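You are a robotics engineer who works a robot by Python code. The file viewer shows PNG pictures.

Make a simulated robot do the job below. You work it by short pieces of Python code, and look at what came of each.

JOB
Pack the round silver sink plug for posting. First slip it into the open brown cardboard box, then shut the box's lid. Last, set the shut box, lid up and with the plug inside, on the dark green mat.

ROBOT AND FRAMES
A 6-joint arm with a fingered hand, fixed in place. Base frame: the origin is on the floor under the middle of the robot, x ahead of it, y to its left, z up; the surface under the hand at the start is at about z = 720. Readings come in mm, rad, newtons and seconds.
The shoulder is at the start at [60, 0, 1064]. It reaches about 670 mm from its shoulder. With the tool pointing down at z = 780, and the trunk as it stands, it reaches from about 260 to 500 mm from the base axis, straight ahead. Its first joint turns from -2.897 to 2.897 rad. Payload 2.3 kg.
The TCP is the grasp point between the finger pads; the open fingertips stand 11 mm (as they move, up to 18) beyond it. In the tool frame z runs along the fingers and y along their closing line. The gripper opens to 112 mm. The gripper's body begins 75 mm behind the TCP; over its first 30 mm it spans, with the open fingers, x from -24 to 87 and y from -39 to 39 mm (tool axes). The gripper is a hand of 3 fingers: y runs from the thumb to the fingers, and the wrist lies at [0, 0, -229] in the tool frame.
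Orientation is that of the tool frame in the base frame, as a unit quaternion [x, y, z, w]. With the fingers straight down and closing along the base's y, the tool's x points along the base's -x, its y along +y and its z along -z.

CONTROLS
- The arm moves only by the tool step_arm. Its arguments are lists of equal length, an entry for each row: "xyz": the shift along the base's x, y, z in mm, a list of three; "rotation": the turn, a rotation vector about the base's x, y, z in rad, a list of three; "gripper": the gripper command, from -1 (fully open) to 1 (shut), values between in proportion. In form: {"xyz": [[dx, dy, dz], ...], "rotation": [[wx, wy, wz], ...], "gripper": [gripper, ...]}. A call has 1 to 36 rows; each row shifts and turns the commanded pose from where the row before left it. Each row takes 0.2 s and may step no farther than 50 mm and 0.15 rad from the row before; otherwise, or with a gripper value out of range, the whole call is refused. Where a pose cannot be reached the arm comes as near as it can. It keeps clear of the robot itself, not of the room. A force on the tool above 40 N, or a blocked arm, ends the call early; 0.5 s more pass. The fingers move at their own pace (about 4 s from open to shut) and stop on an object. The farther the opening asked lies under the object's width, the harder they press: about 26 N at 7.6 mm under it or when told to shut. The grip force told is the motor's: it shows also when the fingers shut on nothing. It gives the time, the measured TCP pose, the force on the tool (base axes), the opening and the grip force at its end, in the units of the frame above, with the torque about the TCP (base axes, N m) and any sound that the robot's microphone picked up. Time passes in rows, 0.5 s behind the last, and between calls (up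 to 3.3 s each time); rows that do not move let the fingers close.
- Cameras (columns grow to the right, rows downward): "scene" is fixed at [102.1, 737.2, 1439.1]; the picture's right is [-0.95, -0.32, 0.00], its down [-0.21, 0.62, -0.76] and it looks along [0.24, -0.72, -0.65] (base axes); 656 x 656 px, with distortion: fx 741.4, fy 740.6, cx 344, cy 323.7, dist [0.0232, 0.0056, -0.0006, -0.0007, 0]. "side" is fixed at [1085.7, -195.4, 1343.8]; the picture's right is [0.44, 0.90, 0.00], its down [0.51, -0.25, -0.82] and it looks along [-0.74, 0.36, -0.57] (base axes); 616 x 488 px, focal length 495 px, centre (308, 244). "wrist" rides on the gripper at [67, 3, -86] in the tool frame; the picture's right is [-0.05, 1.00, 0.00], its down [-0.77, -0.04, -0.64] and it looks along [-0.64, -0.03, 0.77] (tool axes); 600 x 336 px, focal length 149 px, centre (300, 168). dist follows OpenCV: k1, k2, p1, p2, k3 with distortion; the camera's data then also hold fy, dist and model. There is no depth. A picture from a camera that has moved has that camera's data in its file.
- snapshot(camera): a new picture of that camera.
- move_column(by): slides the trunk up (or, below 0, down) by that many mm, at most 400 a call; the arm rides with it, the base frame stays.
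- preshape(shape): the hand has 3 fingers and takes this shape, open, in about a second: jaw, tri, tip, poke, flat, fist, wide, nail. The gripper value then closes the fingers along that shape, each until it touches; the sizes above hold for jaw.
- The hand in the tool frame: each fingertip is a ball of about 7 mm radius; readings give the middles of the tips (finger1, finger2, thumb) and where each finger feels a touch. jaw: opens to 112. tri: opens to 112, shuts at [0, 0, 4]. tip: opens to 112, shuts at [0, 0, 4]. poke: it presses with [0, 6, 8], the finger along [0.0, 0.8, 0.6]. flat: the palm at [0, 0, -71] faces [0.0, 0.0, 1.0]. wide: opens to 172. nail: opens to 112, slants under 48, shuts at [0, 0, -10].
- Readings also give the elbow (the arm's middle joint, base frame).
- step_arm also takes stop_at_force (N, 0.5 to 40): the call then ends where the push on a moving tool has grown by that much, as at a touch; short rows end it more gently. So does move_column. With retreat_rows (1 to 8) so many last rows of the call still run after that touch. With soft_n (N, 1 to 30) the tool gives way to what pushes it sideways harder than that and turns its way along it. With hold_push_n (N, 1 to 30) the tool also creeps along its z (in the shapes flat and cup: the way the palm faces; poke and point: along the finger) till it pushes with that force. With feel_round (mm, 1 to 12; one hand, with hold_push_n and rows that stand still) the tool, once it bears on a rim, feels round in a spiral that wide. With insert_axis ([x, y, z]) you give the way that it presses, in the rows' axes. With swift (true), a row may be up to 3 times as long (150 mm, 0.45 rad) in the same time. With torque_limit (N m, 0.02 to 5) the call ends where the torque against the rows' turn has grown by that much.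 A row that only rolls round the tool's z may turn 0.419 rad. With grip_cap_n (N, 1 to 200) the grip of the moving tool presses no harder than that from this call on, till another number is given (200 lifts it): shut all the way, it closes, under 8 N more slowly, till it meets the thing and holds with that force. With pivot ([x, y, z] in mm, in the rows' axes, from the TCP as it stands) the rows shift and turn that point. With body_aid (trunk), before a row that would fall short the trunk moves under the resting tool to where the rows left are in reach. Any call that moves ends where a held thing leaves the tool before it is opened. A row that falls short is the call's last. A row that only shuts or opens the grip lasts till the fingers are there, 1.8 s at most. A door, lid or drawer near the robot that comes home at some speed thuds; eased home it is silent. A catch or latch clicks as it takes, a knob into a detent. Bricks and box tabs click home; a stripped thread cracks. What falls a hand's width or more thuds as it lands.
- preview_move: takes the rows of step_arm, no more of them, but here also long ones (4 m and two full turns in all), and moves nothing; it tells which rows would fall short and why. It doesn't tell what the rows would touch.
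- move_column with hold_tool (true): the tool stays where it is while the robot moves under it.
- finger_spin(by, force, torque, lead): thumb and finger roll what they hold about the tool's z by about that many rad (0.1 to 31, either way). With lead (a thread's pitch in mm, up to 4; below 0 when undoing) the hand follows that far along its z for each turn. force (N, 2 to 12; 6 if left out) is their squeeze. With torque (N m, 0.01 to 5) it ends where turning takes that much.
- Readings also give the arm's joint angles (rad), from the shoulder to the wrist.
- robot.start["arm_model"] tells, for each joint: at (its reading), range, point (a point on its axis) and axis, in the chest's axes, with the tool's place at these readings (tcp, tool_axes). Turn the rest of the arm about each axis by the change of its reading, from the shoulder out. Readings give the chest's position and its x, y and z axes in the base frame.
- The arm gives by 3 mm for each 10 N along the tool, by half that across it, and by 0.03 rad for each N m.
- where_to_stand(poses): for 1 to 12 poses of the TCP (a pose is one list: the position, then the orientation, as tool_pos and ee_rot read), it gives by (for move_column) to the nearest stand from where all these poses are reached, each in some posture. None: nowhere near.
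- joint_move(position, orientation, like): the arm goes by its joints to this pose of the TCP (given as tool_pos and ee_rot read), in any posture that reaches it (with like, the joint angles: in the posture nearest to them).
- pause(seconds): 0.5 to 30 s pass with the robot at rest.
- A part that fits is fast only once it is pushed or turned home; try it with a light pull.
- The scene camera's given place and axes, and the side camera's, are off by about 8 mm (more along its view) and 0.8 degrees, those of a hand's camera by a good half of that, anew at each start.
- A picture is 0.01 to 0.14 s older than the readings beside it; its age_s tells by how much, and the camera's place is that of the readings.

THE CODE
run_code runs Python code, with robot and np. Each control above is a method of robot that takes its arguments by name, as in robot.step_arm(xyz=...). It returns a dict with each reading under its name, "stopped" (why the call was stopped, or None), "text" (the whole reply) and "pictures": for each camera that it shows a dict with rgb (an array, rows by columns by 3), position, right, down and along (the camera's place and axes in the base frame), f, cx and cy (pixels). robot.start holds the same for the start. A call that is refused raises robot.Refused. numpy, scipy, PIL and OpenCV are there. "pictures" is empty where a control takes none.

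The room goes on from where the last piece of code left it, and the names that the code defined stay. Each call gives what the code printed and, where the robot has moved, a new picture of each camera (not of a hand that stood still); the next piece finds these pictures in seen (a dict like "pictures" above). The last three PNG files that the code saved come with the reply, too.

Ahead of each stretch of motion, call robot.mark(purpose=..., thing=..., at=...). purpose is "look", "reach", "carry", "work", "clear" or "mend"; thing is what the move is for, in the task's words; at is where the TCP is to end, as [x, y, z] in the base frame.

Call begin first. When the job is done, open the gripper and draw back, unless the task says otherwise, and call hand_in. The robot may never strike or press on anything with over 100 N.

Request:
begin()

```text
The code runs in /workdir/runs/start0.
time: 0.0
tool_pos: [148.8, 272.8, 1089.7]
ee_rot: [0.0, 1.0, -0.001, 0.0]
contact_force: [-0.3, -0.6, 0.5]
moment: [-0.02, 0.01, 0.01]
finger_gap: 112.0
grip_force: 0.0
shape: jaw
fingertips: [[9.7, 62.5, 5.1], [-10.5, 61.5, 4.3], [-0.4, -62.3, 4.5]]
joint angles: [-1.248, 0.195, 0.0, 1.349, -0.634, 1.946, -0.956]
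elbow: [82.3, 71.8, 1283.0]
trunk travel left (down, up): [-419.0, 171.0]
chest position: [-0.9, 1.7, 1064.6]
chest axes: [[1.0, 0.0004, 0.001], [-0.0004, 1.0, -0.0019], [-0.001, 0.0019, 1.0]]
at 0 s; pictures: scene, wrist, side
```

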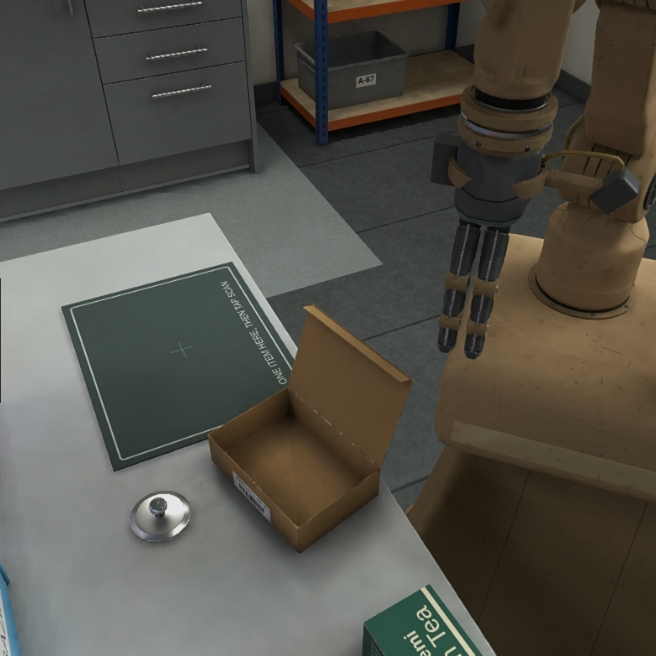

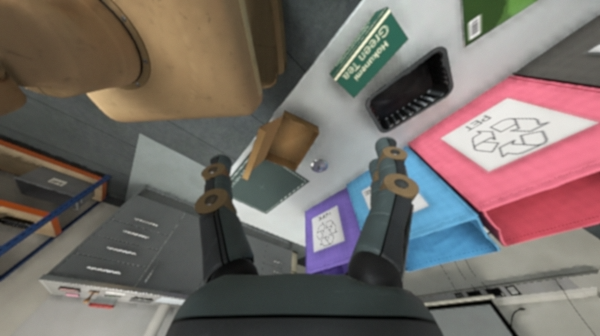

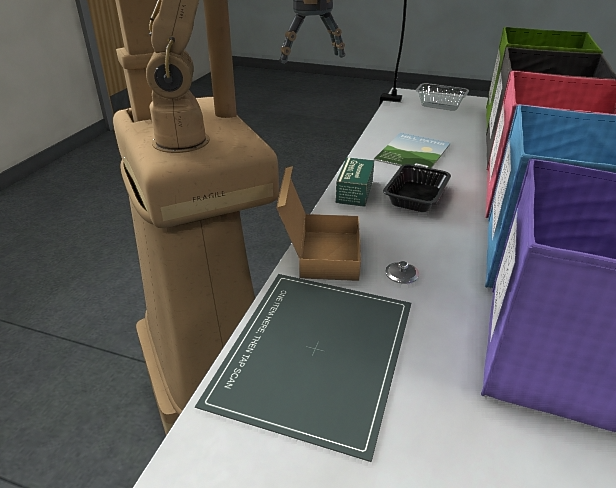

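```python
import cv2, json
from PIL import Image
s=robot.start
print(s.keys())
print(s['arm_model'])
for k,p in s['pictures'].items():
    print(k,{a:(b if a!='rgb' else b.shape) for a,b in p.items()})
def crop(p,box,sc,name):
    im=Image.fromarray(np.array(p['rgb']).astype(np.uint8)).crop(box)
    im=im.resize((int(im.width*sc),int(im.height*sc)),Image.BICUBIC); im.save(name)
P0=s['pictures']
crop(P0['scene'],(110,280,430,570),3.5,'a.png')
crop(P0['side'],(260,155,440,305),6,'b.png')
```

```text
dict_keys(['stopped', 'text', 'time', 'tool_pos', 'ee_rot', 'contact_force', 'moment', 'finger_gap', 'grip_force', 'shape', 'fingertips', 'joint angles', 'elbow', 'trunk travel left (down, up)', 'chest position', 'chest axes', 'pictures', 'arm_model'])
{'at': [-1.24843, 0.19513, 0.0, 1.34949, -0.63286, 1.94622, -0.95557], 'range': [[-2.86234, 2.86234], [-1.46608, 2.05949], [0.0, 0.0], [0.03491, 2.56563], [-2.86234, 2.86234], [-2.86234, 2.86234], [-3.00197, 3.00197]], 'point': [[60.9, -1.8, -141.2], [61.1, -2.0, 0.0], [65.3, 10.4, 67.4], [84.7, 67.5, 218.8], [105.9, 130.8, 250.6], [151.4, 267.0, 254.6], [151.3, 267.2, 184.6]], 'axis': [[-0.001, 0.0019, -1.0], [-0.9485, 0.3169, 0.0016], [0.0, 0.0, 0.0], [-0.9485, 0.3169, 0.0016], [0.3168, 0.9481, 0.0276], [-0.5001, 0.7091, -0.497], [-0.0014, 0.0035, -1.0]], 'slides': [False, False, False, False, False, False, False], 'tcp': [151.0, 267.8, 25.9], 'tool_axes': [[-1.0, 0.0005, 0.0014], [0.0005, 1.0, 0.0035], [-0.0014, 0.0035, -1.0]]}
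scene {'position': array([ 102.1,  737.2, 1439.1]), 'right': array([-0.948 , -0.3182,  0.    ]), 'down': array([-0.2076,  0.6185, -0.7578]), 'along': array([ 0.2411, -0.7184, -0.6525]), 'f': 741.4, 'cx': 344.0, 'cy': 323.7, 'fy': 740.6, 'dist': array([ 0.0232,  0.0056, -0.0006, -0.0007,  0.    ]), 'model': 'radial', 'age_s': 0.096, 'rgb': (656, 656, 3)}
wrist {'position': array([  81.3,  275.3, 1176. ]), 'right': array([0.0479, 0.9989, 0.001 ]), 'down': array([ 0.7704, -0.0375,  0.6365]), 'along': array([ 0.6358, -0.0296, -0.7713]), 'f': 148.6, 'cx': 300.0, 'cy': 168.0, 'age_s': 0.105, 'rgb': (336, 600, 3)}
side {'position': array([1085.7, -195.4, 1343.8]), 'right': array([0.4396, 0.8982, 0.    ]), 'down': array([ 0.5134, -0.2513, -0.8205]), 'along': array([-0.737 ,  0.3607, -0.5716]), 'f': 494.8, 'cx': 308.0, 'cy': 244.0, 'age_s': 0.075, 'rgb': (488, 616, 3)}
at 0 s; pictures: a.png, b.png
```

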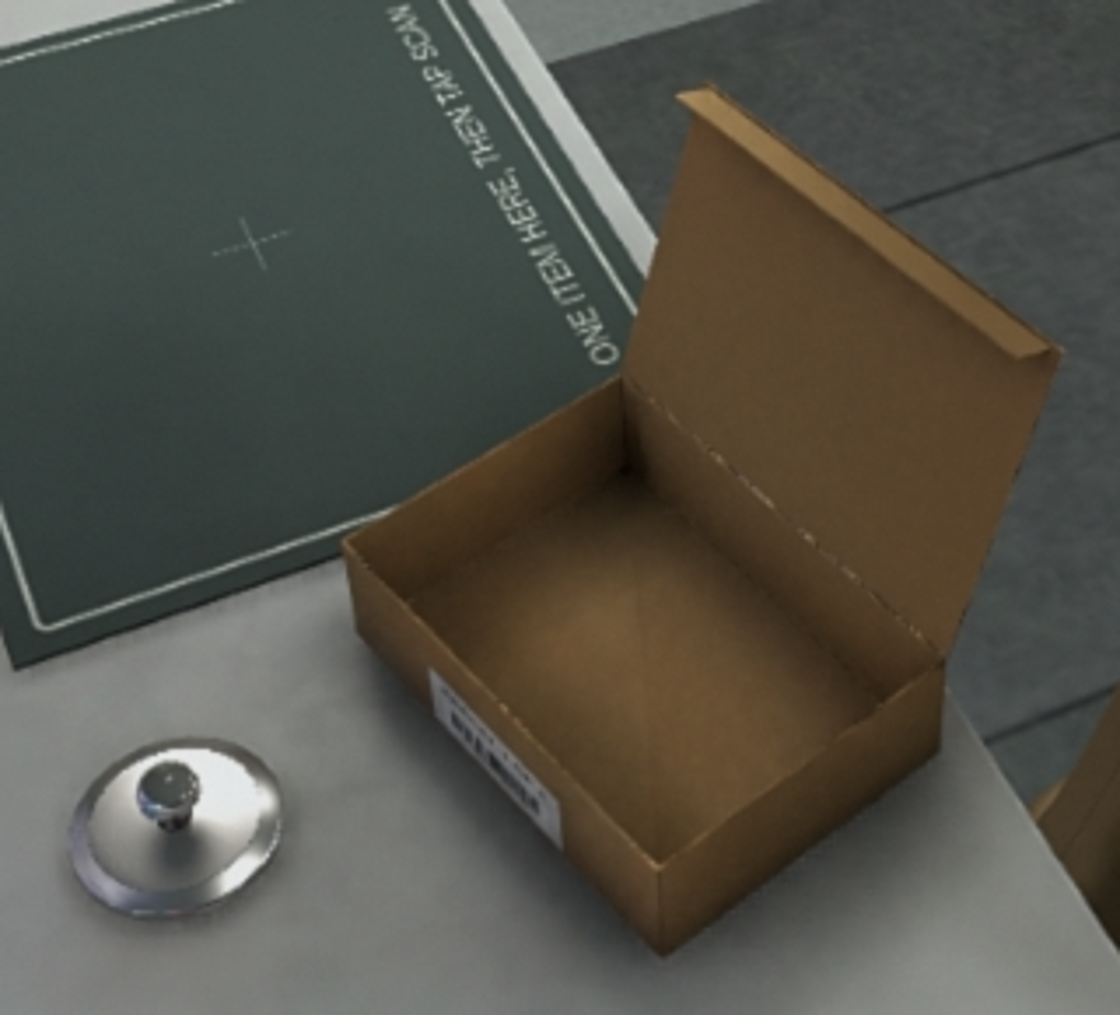

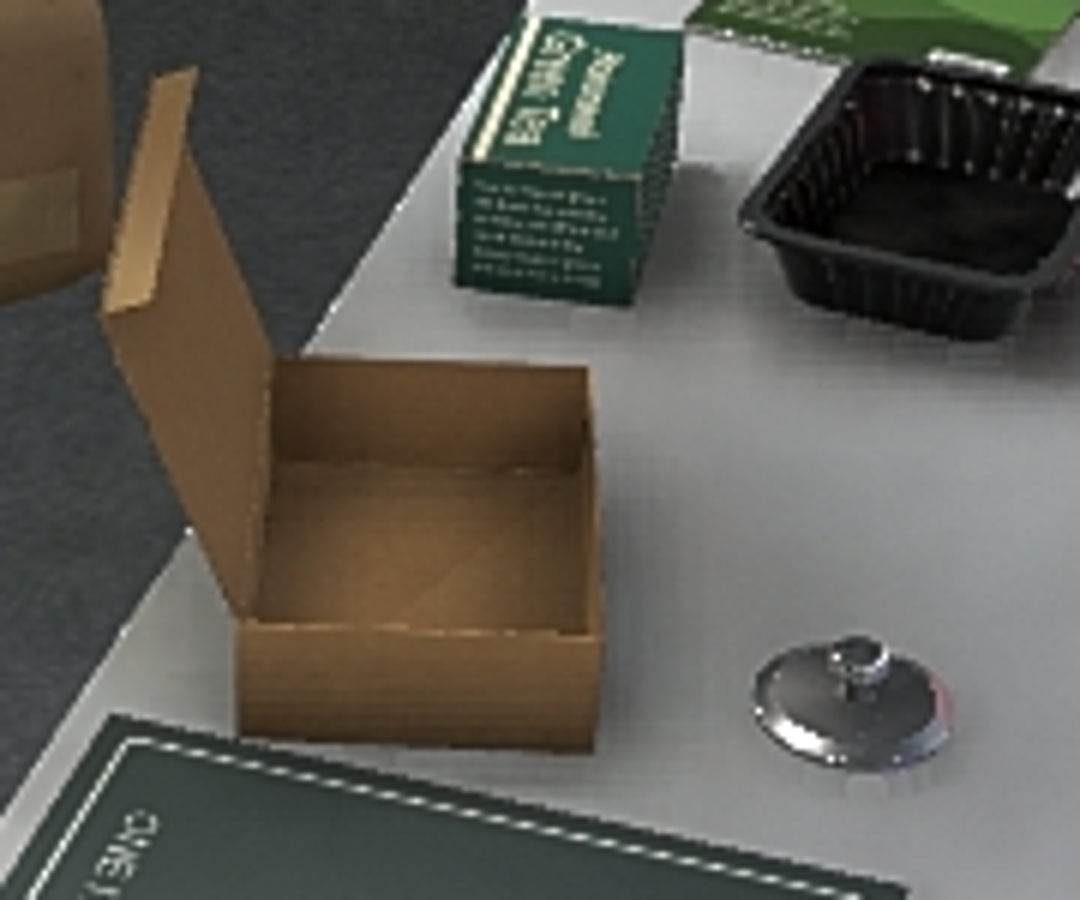

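```python
from scipy.spatial.transform import Rotation as Rot
np.set_printoptions(precision=1,suppress=True)
def ray(p,u,v):
    fy=p.get('fy',p['f'])
    if 'dist' in p:
        K=np.array([[p['f'],0,p['cx']],[0,fy,p['cy']],[0,0,1]])
        x,y=cv2.undistortPoints(np.array([[[u,v]]],float),K,np.array(p['dist']))[0,0]
    else: x,y=(u-p['cx'])/p['f'],(v-p['cy'])/fy
    d=x*np.array(p['right'])+y*np.array(p['down'])+np.array(p['along'])
    return np.array(p['position'],float),d/np.linalg.norm(d)
def proj(p,X):
    X=np.atleast_2d(np.array(X,float))-np.array(p['position'])
    c=np.stack([X@np.array(p['right']),X@np.array(p['down']),X@np.array(p['along'])],1)
    fy=p.get('fy',p['f'])
    K=np.array([[p['f'],0,p['cx']],[0,fy,p['cy']],[0,0,1]])
    return cv2.projectPoints(c,np.zeros(3),np.zeros(3),K,np.array(p.get('dist',np.zeros(5))))[0][:,0]
def tri(rays):
    A=np.zeros((3,3));b=np.zeros(3)
    for o,d in rays:
        M=np.eye(3)-np.outer(d,d);A+=M;b+=M@o
    X=np.linalg.solve(A,b)
    return X,[round(float(np.linalg.norm(np.cross(X-o,d))),1) for o,d in rays]
def onz(r,z): o,d=r; return o+d*(z-o[2])/d[2]
sc=lambda X,Y:(110+X/3.5-.5,280+Y/3.5-.5)
sd=lambda X,Y:(260+X/6-.5,155+Y/6-.5)
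pts={'A':(sc(345,541),sd(602,636)),'B':(sc(622,377),sd(240,622)),'C':(sc(945,660),sd(273,357)),'D':(sc(660,868),sd(590,368)),
'Ab':(sc(358,632),sd(593,752)),'Lm':(sc(708,85),sd(103,316)),'Lt':(sc(1062,350),sd(160,74)),'Fm':(sc(677,97),sd(152,303)),'Ft':(sc(1017,358),sd(197,66)),'knob':(sc(168,783),sd(860,653)),
'm1':((113.5,470.5),(411,302.5)),'m2':((61.5,306.5),(372.5,460.5)),'m3':((232.5,261.5),(195,407))}
for k,(a,b) in pts.items():
    r=[ray(P0['scene'],*a),ray(P0['side'],*b)]
    print(k,*tri(r),onz(r[0],720),onz(r[1],720))
print('cross',tri([ray(P0['scene'],*sc(252,243)),ray(P0['side'],314.5,349)]))
crop(P0['scene'],(120,480,200,555),12,'a.png')
crop(P0['side'],(375,250,430,295),16,'b.png')
crop(P0['wrist'],(210,90,370,230),6,'c.png')
```

```text
A [438.2 236.1 766.5] [2.1, 2.1] [462.7 203.4 720. ] [383.9 269.5 720. ]
B [378.9 133.8 765.9] [1.9, 1.9] [398.6  94.7 720. ] [320.6 159.  720. ]
C [231.9 217.3 763.8] [2.4, 2.4] [241.6 186.2 720. ] [164.3 247.5 720. ]
D [290.9 320.1 764. ] [2.7, 2.7] [304.8 295.4 720. ] [227.7 357.8 720. ]
Ab [438.8 236.2 718.5] [2.7, 2.7] [439.6 239.5 720. ] [438.1 233.5 720. ]
Lm [356.6  98.1 879.7] [0.7, 0.7] [429.6 -83.2 720. ] [104.5 198.7 720. ]
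Lt [210.2 182.4 878.8] [0.8, 0.8] [241.3  26.4 720. ] [-90.5 311.2 720. ]
Fm [362.4 112.  883.7] [0.7, 0.7] [439.5 -71.2 720. ] [103.7 221.1 720. ]
Ft [220.7 193.2 883.4] [2.1, 2.1] [256.8  36.3 720. ] [-90.6 330.5 720. ]
knob [457.6 327.4 742.5] [2.7, 2.7] [470.9 316.3 720. ] [431.9 345.1 720. ]
m1 [542.5 289.4 720.5] [2.8, 2.8] [544.6 291.2 720. ] [540.1 287.9 720. ]
m2 [783.1  49.1 725. ] [0.1, 0.1] [787.8  44.3 720. ] [780.7  51.2 720. ]
m3 [ 590.9 -142.1  721.5] [0.9, 0.9] [ 591.6 -145.   720. ] [ 590.5 -141.5  720. ]
cross (array([568.1,  71.8, 721.8]), [1.7, 1.7])
at 0 s; pictures: a.png, b.png, c.png
```

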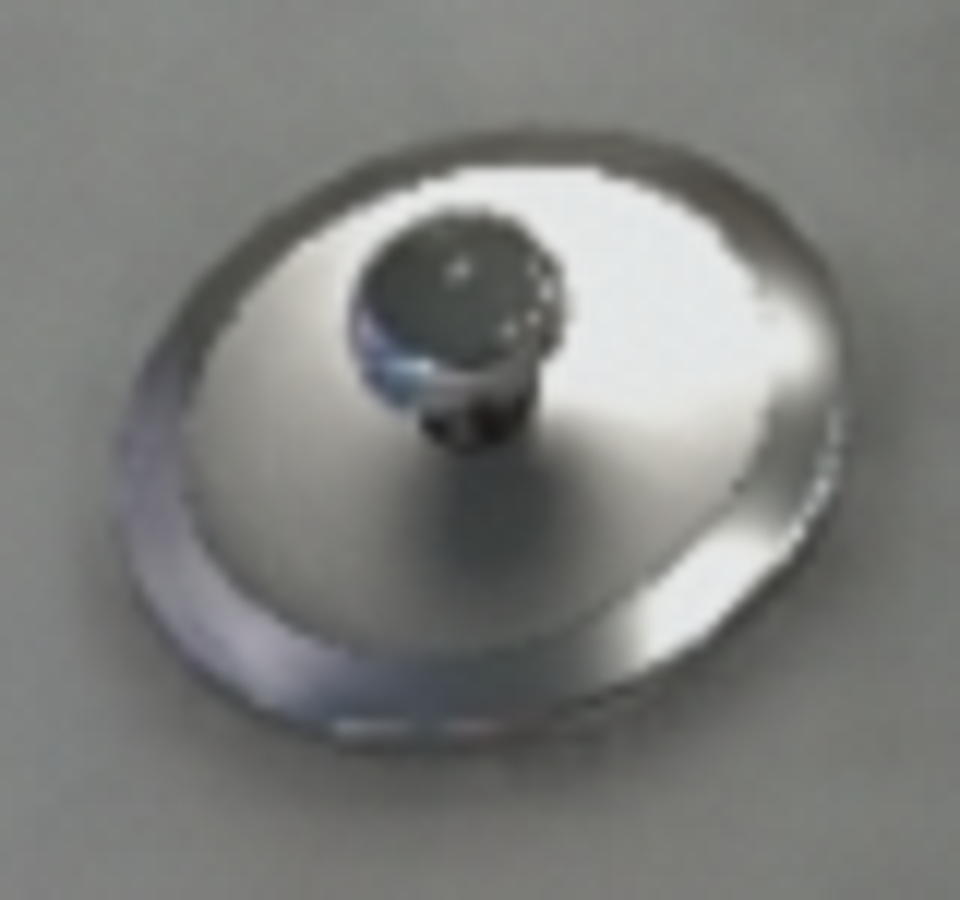

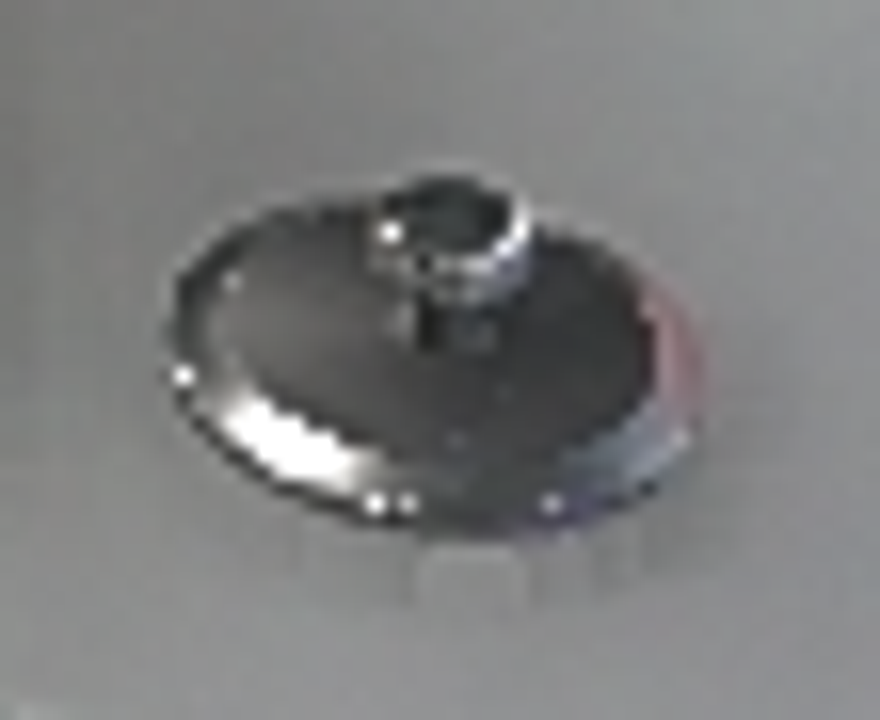

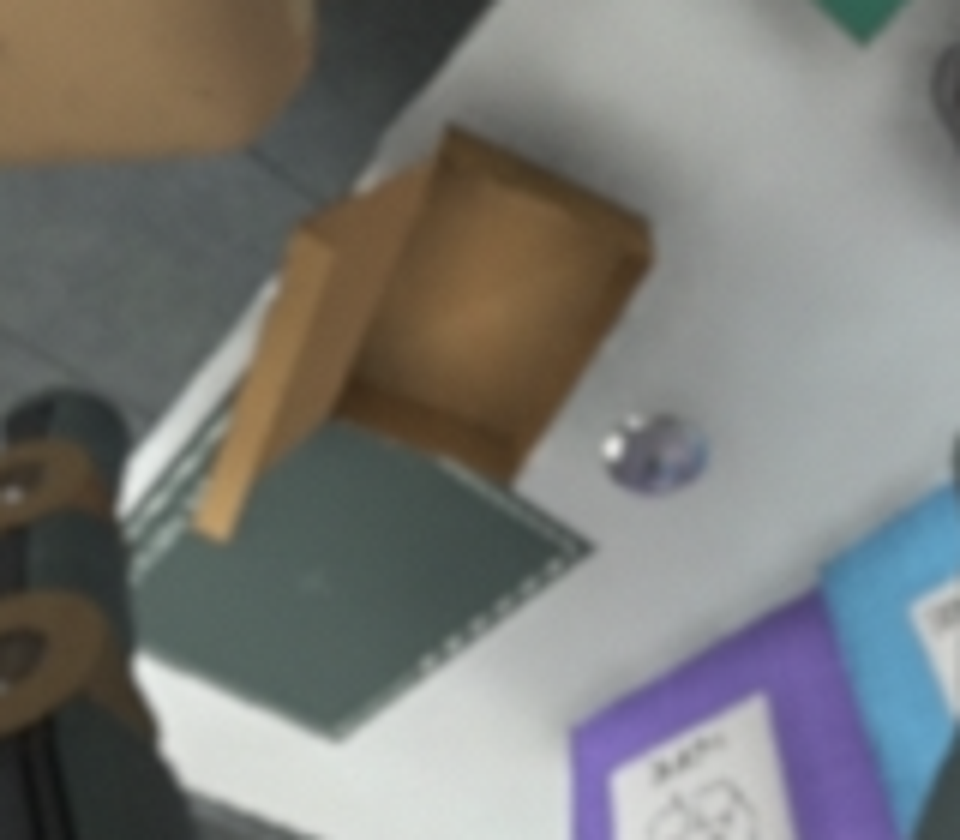

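```python
from PIL import ImageDraw
def tips(r):
    R=Rot.from_quat(r['ee_rot']).as_matrix()
    return np.array(r['tool_pos'])+np.array(r['fingertips'])@R.T
def overlay(p,box,scl,name,pts=None,lines=None):
    im=Image.fromarray(np.array(p['rgb']).astype(np.uint8)).crop(box)
    im=im.resize((int(im.width*scl),int(im.height*scl)),Image.BICUBIC)
    d=ImageDraw.Draw(im)
    f=lambda X:[((u+.5-box[0])*scl,(v+.5-box[1])*scl) for u,v in proj(p,X)]
    if pts is not None:
        for u,v in f(pts): d.ellipse([u-3,v-3,u+3,v+3],outline=(255,0,0))
    for L in (lines or []): d.line(f(L),fill=(0,255,255))
    im.save(name)
T=tips(s);print(T)
overlay(P0['scene'],(420,280,520,380),9,'a.png',T)
overlay(P0['side'],(270,10,360,80),10,'b.png',T)
overlay(P0['wrist'],(180,110,440,240),4,'c.png',T)
def Rdown(yaw): return Rot.from_euler('z',yaw,degrees=True)*Rot.from_quat([0,1,0,0])
for yaw in (-30,0,30,60):
    q=list(Rdown(yaw).as_quat())
    for nm,pos in (('plug',[458,327,742]),('plugup',[458,327,810]),('box',[335,227,745]),('boxup',[335,227,900]),('mat',[568,72,750]),('matup',[568,72,790])):
        r=robot.where_to_stand(poses=[pos+q]); print(yaw,nm,r['text'])
```

```text
[[ 139.1  335.3 1084.5]
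 [ 159.3  334.3 1085.3]
 [ 149.2  210.5 1085.3]]
-30 plug by: None
-30 plugup by: None
-30 box by: -100.0
-30 boxup by: 100.0
-30 mat by: None
-30 matup by: None
0 plug by: None
0 plugup by: None
0 box by: -100.0
0 boxup by: 100.0
0 mat by: None
0 matup by: None
30 plug by: None
30 plugup by: None
30 box by: -100.0
30 boxup by: 100.0
30 mat by: None
30 matup by: None
60 plug by: None
60 plugup by: None
60 box by: -100.0
60 boxup by: 100.0
60 mat by: None
60 matup by: None
at 0 s; pictures: scene, wrist, side, a.png, b.png, c.png
```

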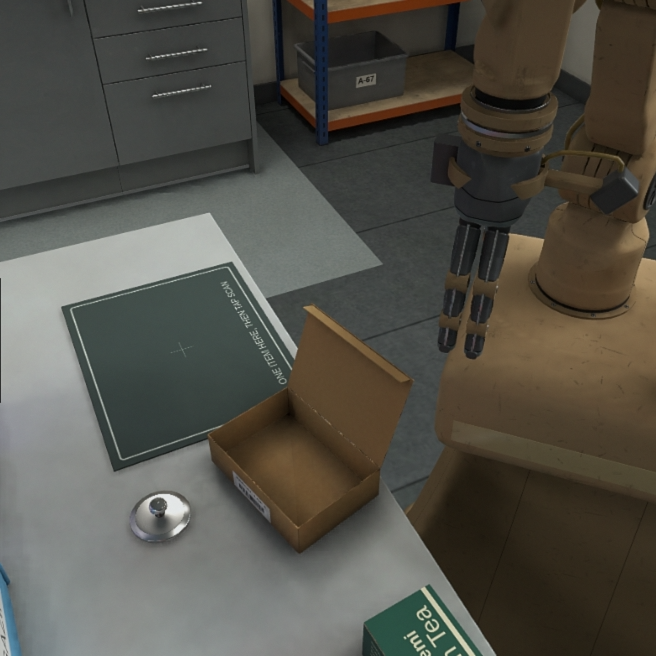

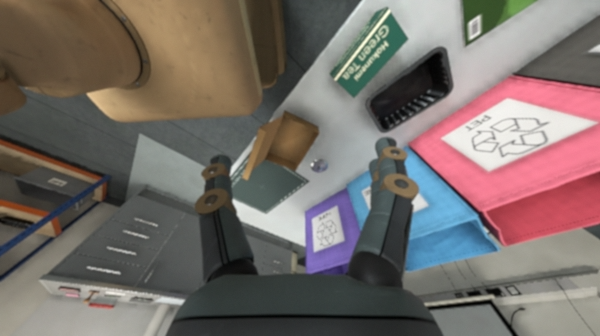

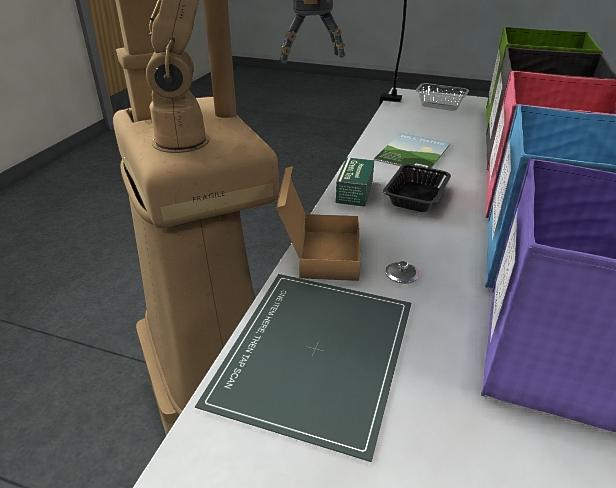

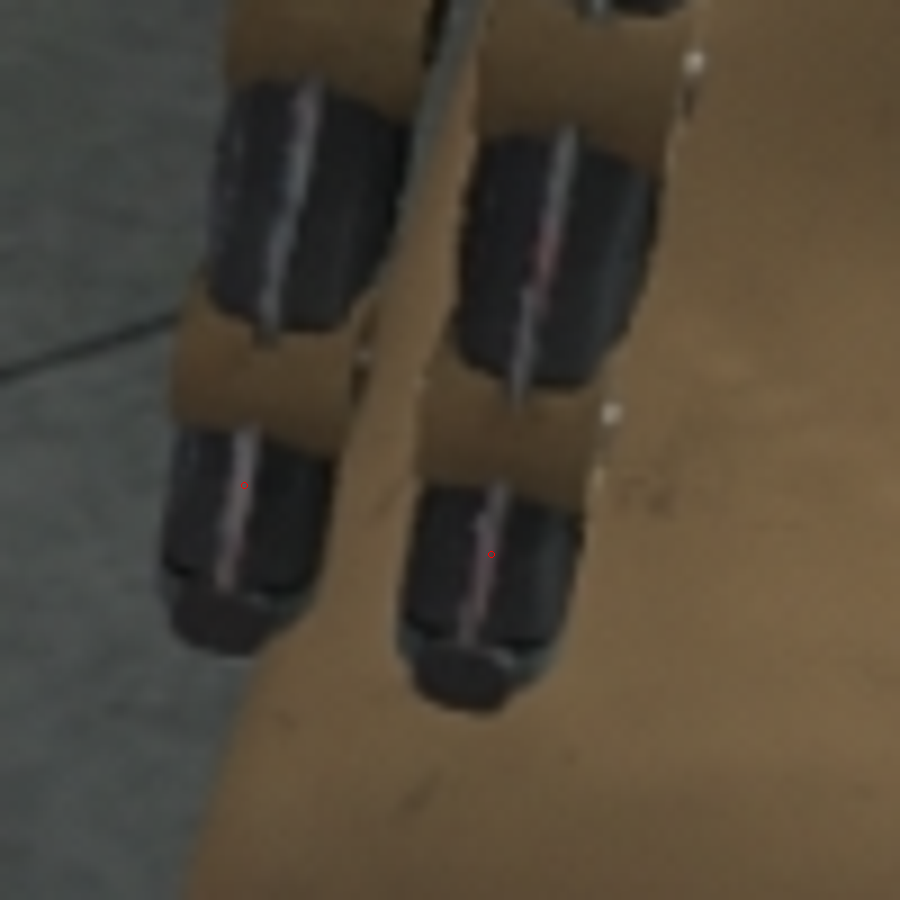

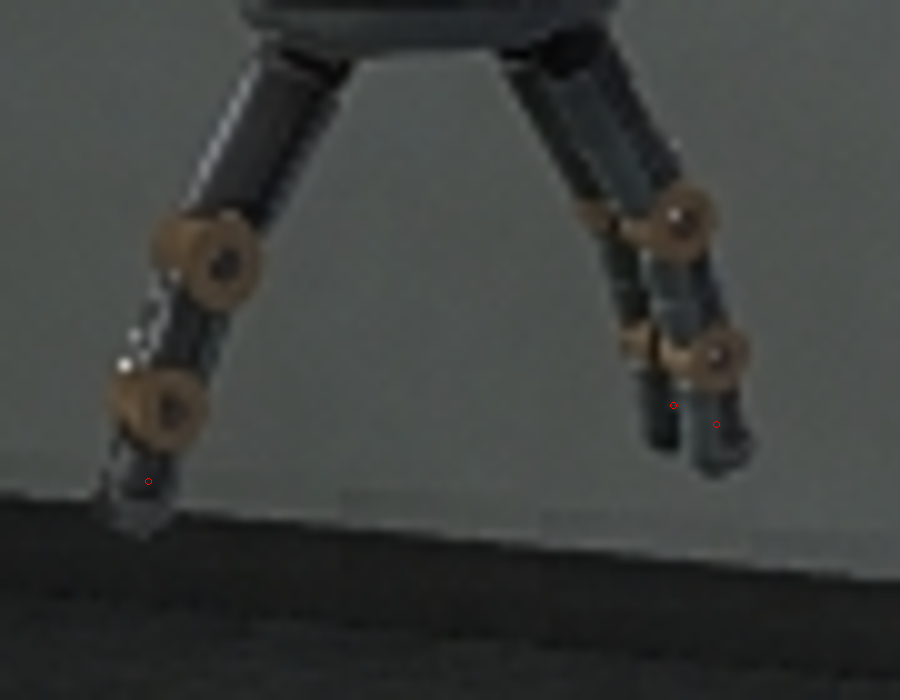

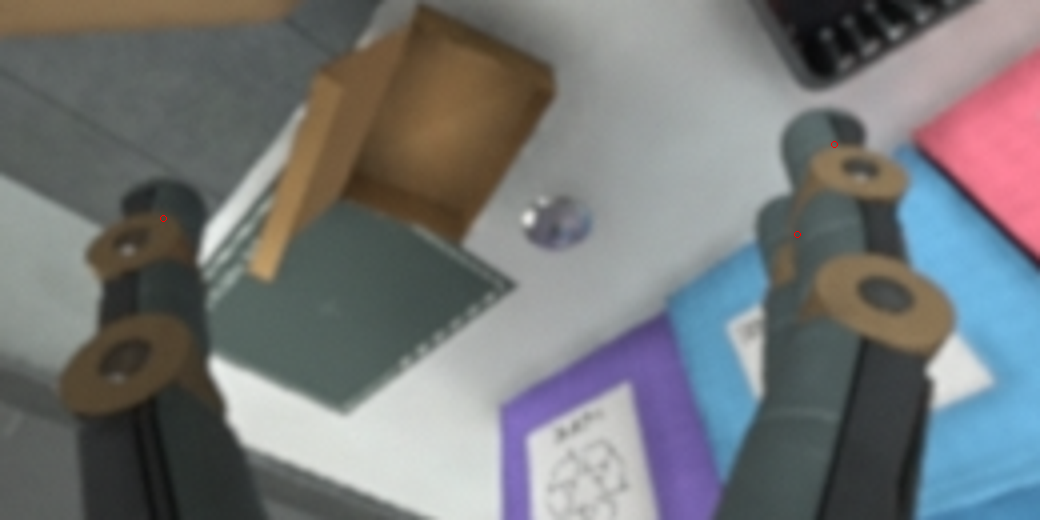

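```python
from scipy.optimize import least_squares
am=s['arm_model']
AT=np.array(am['at']);PT=np.array(am['point']);AX=np.array(am['axis']);RG=np.array(am['range'])
IDX=[0,1,3,4,5,6]
def fk(q,cz=1064.6,all=False):
    R=np.eye(3);t=np.zeros(3);ps=[]
    for i in IDX:
        ps.append(R@PT[i]+t)
        a=AX[i]/np.linalg.norm(AX[i])
        Ri=Rot.from_rotvec(a*(q[i]-AT[i])).as_matrix()
        t=R@(PT[i]-Ri@PT[i])+t;R=R@Ri
    c=np.array([-0.9,1.7,cz])
    p=R@np.array(am['tcp'])+t+c;Rt=R@np.array(am['tool_axes']).T
    return (p,Rt,np.array(ps)+c) if all else (p,Rt)
def ik(pos,Rw,q0,cz=1064.6):
    Rm=Rw.as_matrix()
    def f(x):
        q=np.zeros(7);q[IDX]=x;p,R=fk(q,cz)
        return np.r_[p-pos,300*Rot.from_matrix(R@Rm.T).as_rotvec()]
    x0=np.clip(np.array(q0)[IDX],RG[IDX,0]+1e-4,RG[IDX,1]-1e-4)
    r=least_squares(f,x0,bounds=(RG[IDX,0],RG[IDX,1]))
    q=np.zeros(7);q[IDX]=r.x
    return q,np.linalg.norm(r.fun)
def Rlean(yaw,lean,az):
    # tool z leans by 'lean' deg toward azimuth az
    a=np.radians(az)
    return Rot.from_rotvec(np.radians(lean)*np.array([np.sin(a),-np.cos(a),0]))*Rdown(yaw)
print(Rlean(30,20,30).as_matrix().round(2).tolist())
from scipy.spatial.transform import Slerp
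def follow(p0,R0,q,p1,R1,cz0,cz1=None,n=8):
    cz1=cz0 if cz1 is None else cz1
    S=Slerp([0,1],Rot.concatenate([R0,R1]));mx=0
    for t in np.linspace(0,1,n+1)[1:]:
        q,e=ik(np.array(p0)*(1-t)+np.array(p1)*t,S(t),q,cz0*(1-t)+cz1*t);mx=max(mx,e)
    return q,e,mx
p0=np.array(s['tool_pos']);R0=Rot.from_quat(s['ee_rot'])
for nm,pos,az in (('plug',[458,327,742],39),('mat',[568,72,750],8),('box',[335,227,745],39)):
  for cz in (1064,1014,964,914):
    for lean in (0,5,10,15,20):
        q,e,mx=follow(p0,R0,AT,pos,Rlean(-30,lean,az),1064.6,cz,5)
        print(nm,cz,lean,q.round(2).tolist(),round(e,1),round(mx,1))
```

```text
[[-0.81, -0.5, 0.3], [-0.47, 0.87, 0.17], [-0.34, 0.0, -0.94]]
plug 1064 0 [-0.69, 1.63, 0.0, 0.27, -0.37, 1.31, -0.73] 63.9 63.9
plug 1064 5 [-0.69, 1.64, 0.0, 0.27, -0.34, 1.23, -0.7] 48.6 48.6
plug 1064 10 [-0.69, 1.65, 0.0, 0.27, -0.32, 1.15, -0.67] 33.7 33.7
plug 1064 15 [-0.69, 1.67, 0.0, 0.27, -0.29, 1.06, -0.64] 19.0 19.0
plug 1064 20 [-0.69, 1.68, 0.0, 0.27, -0.26, 0.97, -0.61] 4.8 4.8
plug 1014 0 [-0.69, 1.53, 0.0, 0.27, -0.42, 1.45, -0.78] 58.2 58.2
plug 1014 5 [-0.69, 1.54, 0.0, 0.27, -0.39, 1.37, -0.75] 42.6 42.6
plug 1014 10 [-0.69, 1.55, 0.0, 0.27, -0.36, 1.29, -0.72] 27.2 27.2
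plug 1014 15 [-0.69, 1.56, 0.0, 0.27, -0.34, 1.21, -0.69] 12.0 12.0
plug 1014 20 [-0.69, 1.45, 0.0, 0.52, -0.26, 0.96, -0.61] 0.0 0.0
plug 964 0 [-0.69, 1.43, 0.0, 0.27, -0.47, 1.58, -0.83] 56.5 56.5
plug 964 5 [-0.69, 1.43, 0.0, 0.27, -0.44, 1.51, -0.8] 40.8 40.8
plug 964 10 [-0.69, 1.44, 0.0, 0.27, -0.41, 1.43, -0.77] 25.1 25.1
plug 964 15 [-0.69, 1.45, 0.0, 0.27, -0.39, 1.35, -0.74] 9.5 9.5
plug 964 20 [-0.69, 1.28, 0.0, 0.63, -0.28, 1.03, -0.63] 0.0 0.0
plug 914 0 [-0.69, 1.33, 0.0, 0.27, -0.52, 1.71, -0.88] 59.0 59.0
plug 914 5 [-0.69, 1.33, 0.0, 0.27, -0.49, 1.63, -0.85] 43.1 43.1
plug 914 10 [-0.69, 1.33, 0.0, 0.27, -0.46, 1.56, -0.82] 27.3 27.3
plug 914 15 [-0.69, 1.34, 0.0, 0.27, -0.43, 1.48, -0.79] 11.5 11.5
plug 914 20 [-0.69, 1.2, 0.0, 0.57, -0.34, 1.2, -0.68] 0.0 0.0
mat 1064 0 [-0.14, 1.62, 0.0, 0.27, -0.38, 1.34, -1.28] 60.9 60.9
mat 1064 5 [-0.14, 1.63, 0.0, 0.27, -0.35, 1.26, -1.25] 45.6 45.6
mat 1064 10 [-0.14, 1.64, 0.0, 0.27, -0.32, 1.17, -1.23] 30.5 30.5
mat 1064 15 [-0.14, 1.65, 0.0, 0.27, -0.3, 1.09, -1.2] 15.8 15.8
mat 1064 20 [-0.14, 1.66, 0.0, 0.27, -0.27, 1.0, -1.17] 1.5 1.5
mat 1014 0 [-0.14, 1.52, 0.0, 0.27, -0.43, 1.47, -1.33] 55.9 55.9
mat 1014 5 [-0.14, 1.52, 0.0, 0.27, -0.4, 1.4, -1.3] 40.2 40.2
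mat 1014 10 [-0.14, 1.53, 0.0, 0.27, -0.37, 1.32, -1.27] 24.8 24.8
mat 1014 15 [-0.14, 1.54, 0.0, 0.27, -0.34, 1.24, -1.25] 9.5 9.5
mat 1014 20 [-0.14, 1.39, 0.0, 0.62, -0.25, 0.92, -1.15] 0.0 0.0
mat 964 0 [-0.14, 1.41, 0.0, 0.27, -0.48, 1.61, -1.38] 54.9 54.9
mat 964 5 [-0.14, 1.42, 0.0, 0.27, -0.45, 1.53, -1.35] 39.1 39.1
mat 964 10 [-0.14, 1.42, 0.0, 0.27, -0.42, 1.46, -1.32] 23.4 23.4
mat 964 15 [-0.14, 1.43, 0.0, 0.27, -0.39, 1.38, -1.3] 7.8 7.8
mat 964 20 [-0.14, 1.24, 0.0, 0.68, -0.27, 1.01, -1.17] 0.0 0.0
mat 914 0 [-0.14, 1.31, 0.0, 0.27, -0.53, 1.73, -1.44] 58.0 58.0
mat 914 5 [-0.14, 1.31, 0.0, 0.27, -0.5, 1.66, -1.41] 42.2 42.2
mat 914 10 [-0.14, 1.31, 0.0, 0.27, -0.47, 1.59, -1.37] 26.3 26.3
mat 914 15 [-0.14, 1.32, 0.0, 0.27, -0.44, 1.51, -1.34] 10.5 10.5
mat 914 20 [-0.14, 1.16, 0.0, 0.61, -0.33, 1.2, -1.23] 0.0 0.0
box 1064 0 [-0.69, 1.12, 0.0, 1.46, -0.17, 0.65, -0.52] 0.0 0.0
box 1064 5 [-0.69, 1.07, 0.0, 1.61, -0.12, 0.44, -0.46] 0.0 0.0
box 1064 10 [-0.69, 1.03, 0.0, 1.74, -0.08, 0.23, -0.39] 0.0 0.0
box 1064 15 [-0.69, 1.01, 0.0, 1.85, -0.25, 0.03, -0.12] 0.0 0.0
box 1064 20 [-0.69, 1.0, 0.0, 1.95, 0.09, -0.18, -0.35] 0.0 0.0
box 1014 0 [-0.69, 0.95, 0.0, 1.53, -0.2, 0.77, -0.55] 0.0 0.0
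box 1014 5 [-0.69, 0.89, 0.0, 1.68, -0.15, 0.56, -0.49] 0.0 0.0
box 1014 10 [-0.69, 0.85, 0.0, 1.81, -0.1, 0.36, -0.43] 0.0 0.0
box 1014 15 [-0.69, 0.82, 0.0, 1.92, -0.08, 0.16, -0.36] 0.0 0.0
box 1014 20 [-0.69, 0.8, 0.0, 2.03, 0.18, -0.04, -0.52] 0.0 0.0
box 964 0 [-0.69, 0.8, 0.0, 1.55, -0.25, 0.92, -0.6] 0.0 0.0
box 964 5 [-0.69, 0.74, 0.0, 1.69, -0.19, 0.73, -0.54] 0.0 0.0
box 964 10 [-0.69, 0.68, 0.0, 1.82, -0.15, 0.53, -0.48] 0.0 0.0
box 964 15 [-0.69, 0.64, 0.0, 1.95, -0.1, 0.34, -0.42] 0.0 0.0
box 964 20 [-0.69, 0.61, 0.0, 2.06, -0.09, 0.14, -0.34] 0.0 0.0
box 914 0 [-0.69, 0.68, 0.0, 1.51, -0.3, 1.11, -0.65] 0.0 0.0
box 914 5 [-0.69, 0.61, 0.0, 1.66, -0.25, 0.92, -0.6] 0.0 0.0
box 914 10 [-0.69, 0.54, 0.0, 1.79, -0.2, 0.74, -0.54] 0.0 0.0
box 914 15 [-0.69, 0.49, 0.0, 1.92, -0.15, 0.55, -0.48] 0.0 0.0
box 914 20 [-0.69, 0.44, 0.0, 2.04, -0.11, 0.36, -0.42] 0.0 0.0
at 0 s; pictures: none, as the robot has not moved
```

```python
s2=lambda X,Y:(120+X/12-.5,480+Y/12-.5)
d2=lambda X,Y:(375+X/16-.5,250+Y/16-.5)
for nm,a,b in (('knobtop',s2(458,290),d2(452,215)),('disc top',s2(482,405),d2(432,345)),('rim',s2(482,432),d2(435,368))):
    print(nm,*tri([ray(P0['scene'],*a),ray(P0['side'],*b)]))
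def circ(c,r,z,n=40): 
    t=np.linspace(0,2*np.pi,n);return np.stack([c[0]+r*np.cos(t),c[1]+r*np.sin(t),np.full(n,z)],1)
c=onz(ray(P0['scene'],*s2(482,434)),722);print(c)
overlay(P0['scene'],(120,480,200,555),12,'a.png',None,[circ(c,33,722),circ(c,27,726),circ(c,5,726),circ(c,9.5,737),circ(c,8.5,743)])
c=onz(ray(P0['side'],*d2(435,368)),722);print(c)
overlay(P0['side'],(375,250,430,295),16,'b.png',None,[circ(c,33,722),circ(c,27,726),circ(c,5,726),circ(c,9.5,737),circ(c,8.5,743)])
def RL(az,lean): return Rlean(az-180,lean,az)   # camera on the high (far) side, lean about the closing line
for cz in (1014,984,964,934):
    q,e,mx=follow(p0,R0,AT,[430,305,800],RL(39,22),1064.6,cz,10);pp=[430,305,800];RR=RL(39,22)
    print(cz,'pre',q.round(2).tolist(),round(mx,1))
    for nm,pos,R in (('plug',[458,327,742],RL(39,22)),('up',[445,317,810],RL(39,22)),('overbox',[338,232,810],RL(-10,22)),('in',[338,232,745],RL(-10,22)),('out',[330,215,900],RL(-30,10)),('lid',[305,178,868],RL(-30,0)),('shut',[390,320,775],Rlean(-210,8,60)),('grab',[335,227,745],RL(-30,18)),('lift',[350,215,780],RL(-30,18)),('mat',[545,72,748],RL(-30,18))):
        q,e,mx=follow(pp,RR,q,pos,R,cz,cz,6);pp=pos;RR=R
        print('   ',nm,q.round(2).tolist(),round(e,1),round(mx,1))
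```

```text
knobtop [456.9 327.9 742.8] [2.9, 2.9]
disc top [458.  327.  723.1] [3.3, 3.3]
rim [458.4 327.6 719.5] [3.2, 3.2]
[459.1 331.7 722. ]
[458.5 323.3 722. ]
1014 pre [-0.69, 0.99, 0.0, 1.23, -0.17, 0.63, 1.43] 0.0
    plug [-0.69, 1.37, 0.0, 0.71, -0.21, 0.79, 1.38] 0.0 0.0
    up [-0.69, 1.06, 0.0, 1.02, -0.21, 0.78, 1.38] 0.0 0.0
    overbox [-0.9, 0.67, 0.0, 1.82, -0.81, 0.66, 3.0] 5.2 5.2
    in [-0.87, 0.91, 0.0, 1.67, -0.79, 0.58, 3.0] 25.0 25.0
    out [-0.79, 0.49, 0.0, 1.59, -0.53, 1.2, 2.65] 0.0 14.0
    lid [-0.63, 0.43, 0.0, 1.84, -0.27, 1.02, 2.45] 0.0 0.0
    shut [-0.75, 1.22, 0.0, 0.79, -0.27, 1.17, 2.5] 0.0 0.0
    grab [-0.83, 0.97, 0.0, 1.49, -0.62, 0.82, 3.0] 28.3 28.3
    lift [-0.8, 0.84, 0.0, 1.59, -0.65, 0.82, 3.0] 15.0 26.3
    mat [-0.25, 1.42, 0.0, 0.55, -0.57, 1.13, 2.17] 0.0 4.5
984 pre [-0.69, 0.91, 0.0, 1.22, -0.2, 0.72, 1.4] 0.0
    plug [-0.69, 1.27, 0.0, 0.77, -0.23, 0.83, 1.37] 0.0 0.0
    up [-0.69, 1.0, 0.0, 1.0, -0.24, 0.88, 1.36] 0.0 0.0
    overbox [-0.91, 0.58, 0.0, 1.83, -0.79, 0.73, 2.93] 0.0 0.0
    in [-0.88, 0.79, 0.0, 1.75, -0.8, 0.61, 3.0] 16.7 16.7
    out [-0.79, 0.45, 0.0, 1.51, -0.57, 1.35, 2.57] 0.0 4.6
    lid [-0.63, 0.37, 0.0, 1.78, -0.32, 1.16, 2.41] 0.0 0.0
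    shut [-0.75, 1.15, 0.0, 0.78, -0.31, 1.26, 2.48] 0.0 0.0
    grab [-0.85, 0.86, 0.0, 1.56, -0.63, 0.86, 3.0] 21.4 21.4
    lift [-0.82, 0.74, 0.0, 1.64, -0.67, 0.87, 3.0] 6.4 19.0
    mat [-0.25, 1.32, 0.0, 0.62, -0.58, 1.17, 2.15] 0.0 0.0
964 pre [-0.69, 0.87, 0.0, 1.2, -0.22, 0.79, 1.38] 0.0
    plug [-0.69, 1.22, 0.0, 0.79, -0.24, 0.88, 1.35] 0.0 0.0
    up [-0.69, 0.96, 0.0, 0.97, -0.26, 0.96, 1.33] 0.0 0.0
    overbox [-0.91, 0.53, 0.0, 1.81, -0.76, 0.81, 2.85] 0.0 0.0
    in [-0.89, 0.72, 0.0, 1.79, -0.8, 0.64, 3.0] 10.3 10.3
    out [-0.79, 0.43, 0.0, 1.45, -0.6, 1.45, 2.52] 0.0 0.0
    lid [-0.63, 0.33, 0.0, 1.73, -0.35, 1.27, 2.37] 0.0 0.0
    shut [-0.75, 1.12, 0.0, 0.76, -0.33, 1.33, 2.46] 0.0 0.0
    grab [-0.86, 0.8, 0.0, 1.59, -0.65, 0.89, 3.0] 16.0 16.0
    lift [-0.83, 0.68, 0.0, 1.66, -0.69, 0.91, 3.0] 0.1 13.5
    mat [-0.25, 1.26, 0.0, 0.63, -0.59, 1.21, 2.12] 0.0 0.0
934 pre [-0.69, 0.82, 0.0, 1.16, -0.25, 0.91, 1.35] 0.0
    plug [-0.69, 1.15, 0.0, 0.78, -0.26, 0.97, 1.33] 0.0 0.0
    up [-0.69, 0.93, 0.0, 0.9, -0.3, 1.09, 1.29] 0.0 0.0
    overbox [-0.91, 0.46, 0.0, 1.77, -0.73, 0.93, 2.73] 0.0 0.0
    in [-0.91, 0.62, 0.0, 1.84, -0.82, 0.68, 3.0] 0.0 0.0
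    out [-0.79, 0.42, 0.0, 1.33, -0.66, 1.62, 2.43] 0.0 0.0
    lid [-0.63, 0.29, 0.0, 1.64, -0.41, 1.43, 2.32] 0.0 0.0
    shut [-0.75, 1.09, 0.0, 0.69, -0.38, 1.47, 2.41] 0.0 0.0
    grab [-0.87, 0.7, 0.0, 1.63, -0.67, 0.95, 3.0] 7.0 7.0
    lift [-0.83, 0.61, 0.0, 1.63, -0.68, 1.02, 2.91] 0.0 4.3
    mat [-0.25, 1.21, 0.0, 0.6, -0.61, 1.31, 2.06] 0.0 0.0
at 0 s; pictures: a.png, b.png
```

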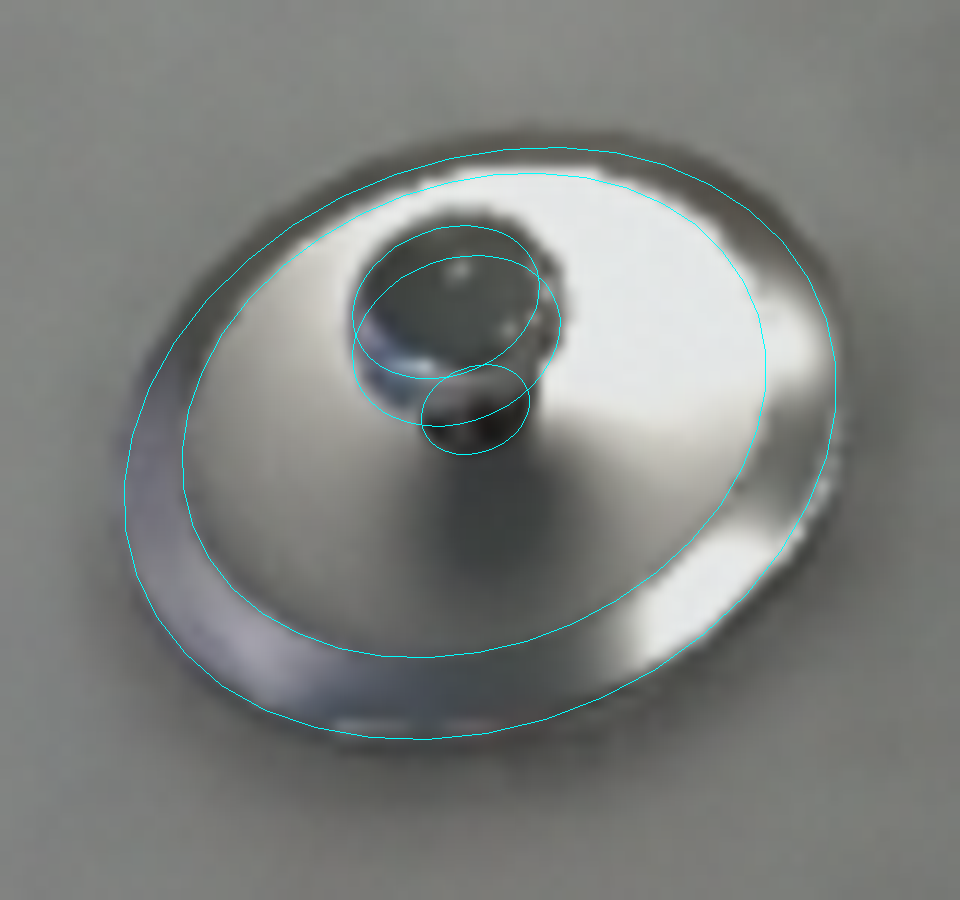

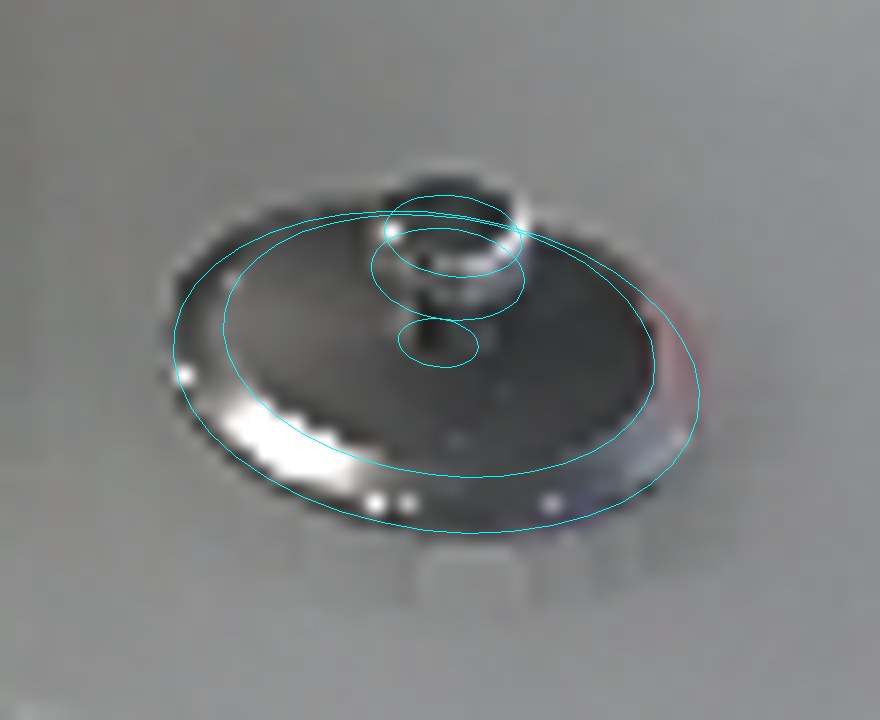

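```python
n45=np.array([.7071,.7071,0])
for nm,uv in (('purple front low',(483,395)),('blue low',(486,286)),('pink low',(486,216)),('table edge',(135,487)),('table edge',(291,243)),('table edge',(380,105)),('tea',(336,202)),('tea',(365,205))):
    X=onz(ray(P0['side'],*uv),720);print(nm,X,round(X@n45))
print('platform', tri([ray(P0['side'],277,198),ray(P0['wrist'],256,112)]),tri([ray(P0['side'],152,226),ray(P0['wrist'],110,119)]))
print('purple top',tri([ray(P0['side'],525,160),ray(P0['wrist'],365,262)]))
for cz in (914,894):
    q,e,mx=follow(p0+[0,0,cz-1064.6],R0,AT,[430,305,800],RL(39,22),cz,cz,10);pp=[430,305,800];RR=RL(39,22)
    print(cz,'pre',q.round(2).tolist(),round(mx,1))
    for nm,pos,R in (('plug',[458,327,742],RL(39,22)),('up',[445,317,810],RL(39,22)),('overbox',[338,232,810],RL(-5,22)),('in',[338,232,745],RL(-5,22)),('out',[330,215,900],RL(-30,10)),('lid',[305,178,868],RL(-30,0)),('shut',[390,320,775],Rlean(-210,8,60)),('grab',[335,227,745],RL(-30,15)),('lift',[350,215,780],RL(-30,15)),('mat',[550,72,748],RL(-20,15))):
        q,e,mx=follow(pp,RR,q,pos,R,cz,cz,6);pp=pos;RR=R
        print('   ',nm,q.round(2).tolist(),round(e,1),round(mx,1))
crop(P0['wrist'],(0,0,600,336),2.2,'c.png')
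```

```text
purple front low [763.3 261.2 720. ] 724
blue low [565.  449.1 720. ] 717
pink low [363.6 633.7 720. ] 705
table edge [ 677.  -244.5  720. ] 306
table edge [261.4 166.2 720. ] 302
table edge [-408.9  832.4  720. ] 299
tea [146.6 342.5 720. ] 346
tea [191.3 400.2 720. ] 418
platform (array([202.7, 161.1, 805.3]), [0.1, 0.1]) (array([ 199.8, -129.3,  835.2]), [30.3, 30.3])
purple top (array([ 585.7,  440.7, 1007.2]), [7.4, 7.4])
914 pre [-0.69, 0.8, 0.0, 1.11, -0.27, 1.0, 1.32] 0.0
    plug [-0.69, 1.12, 0.0, 0.75, -0.29, 1.04, 1.31] 0.0 0.0
    up [-0.69, 0.92, 0.0, 0.83, -0.33, 1.19, 1.26] 0.0 0.0
    overbox [-0.9, 0.39, 0.0, 1.77, -0.7, 0.95, 2.58] 0.0 0.0
    in [-0.9, 0.55, 0.0, 1.87, -0.77, 0.69, 2.85] 0.0 0.0
    out [-0.79, 0.42, 0.0, 1.23, -0.71, 1.75, 2.36] 0.0 0.0
    lid [-0.63, 0.28, 0.0, 1.57, -0.45, 1.54, 2.28] 0.0 0.0
    shut [-0.75, 1.08, 0.0, 0.6, -0.43, 1.58, 2.37] 0.0 0.0
    grab [-0.86, 0.64, 0.0, 1.64, -0.61, 0.99, 2.92] 0.0 0.0
    lift [-0.8, 0.57, 0.0, 1.58, -0.62, 1.12, 2.77] 0.0 0.0
    mat [-0.21, 1.32, 0.0, 0.27, -0.61, 1.58, 1.68] 2.5 2.5
894 pre [-0.69, 0.78, 0.0, 1.05, -0.3, 1.09, 1.29] 0.0
    plug [-0.69, 1.09, 0.0, 0.71, -0.31, 1.12, 1.28] 0.0 0.0
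    up [-0.69, 0.92, 0.0, 0.73, -0.37, 1.3, 1.22] 0.0 0.0
    overbox [-0.9, 0.36, 0.0, 1.72, -0.69, 1.04, 2.51] 0.0 0.0
    in [-0.9, 0.49, 0.0, 1.84, -0.74, 0.76, 2.76] 0.0 0.0
    out [-0.79, 0.43, 0.0, 1.12, -0.77, 1.88, 2.28] 0.0 0.0
    lid [-0.63, 0.27, 0.0, 1.49, -0.5, 1.66, 2.23] 0.0 0.0
    shut [-0.75, 1.11, 0.0, 0.44, -0.5, 1.75, 2.31] 0.0 0.0
    grab [-0.86, 0.59, 0.0, 1.61, -0.62, 1.07, 2.86] 0.0 0.0
    lift [-0.8, 0.53, 0.0, 1.54, -0.63, 1.21, 2.71] 0.0 0.0
    mat [-0.21, 1.27, 0.0, 0.27, -0.63, 1.63, 1.65] 4.8 4.8
at 0 s; pictures: c.png
```

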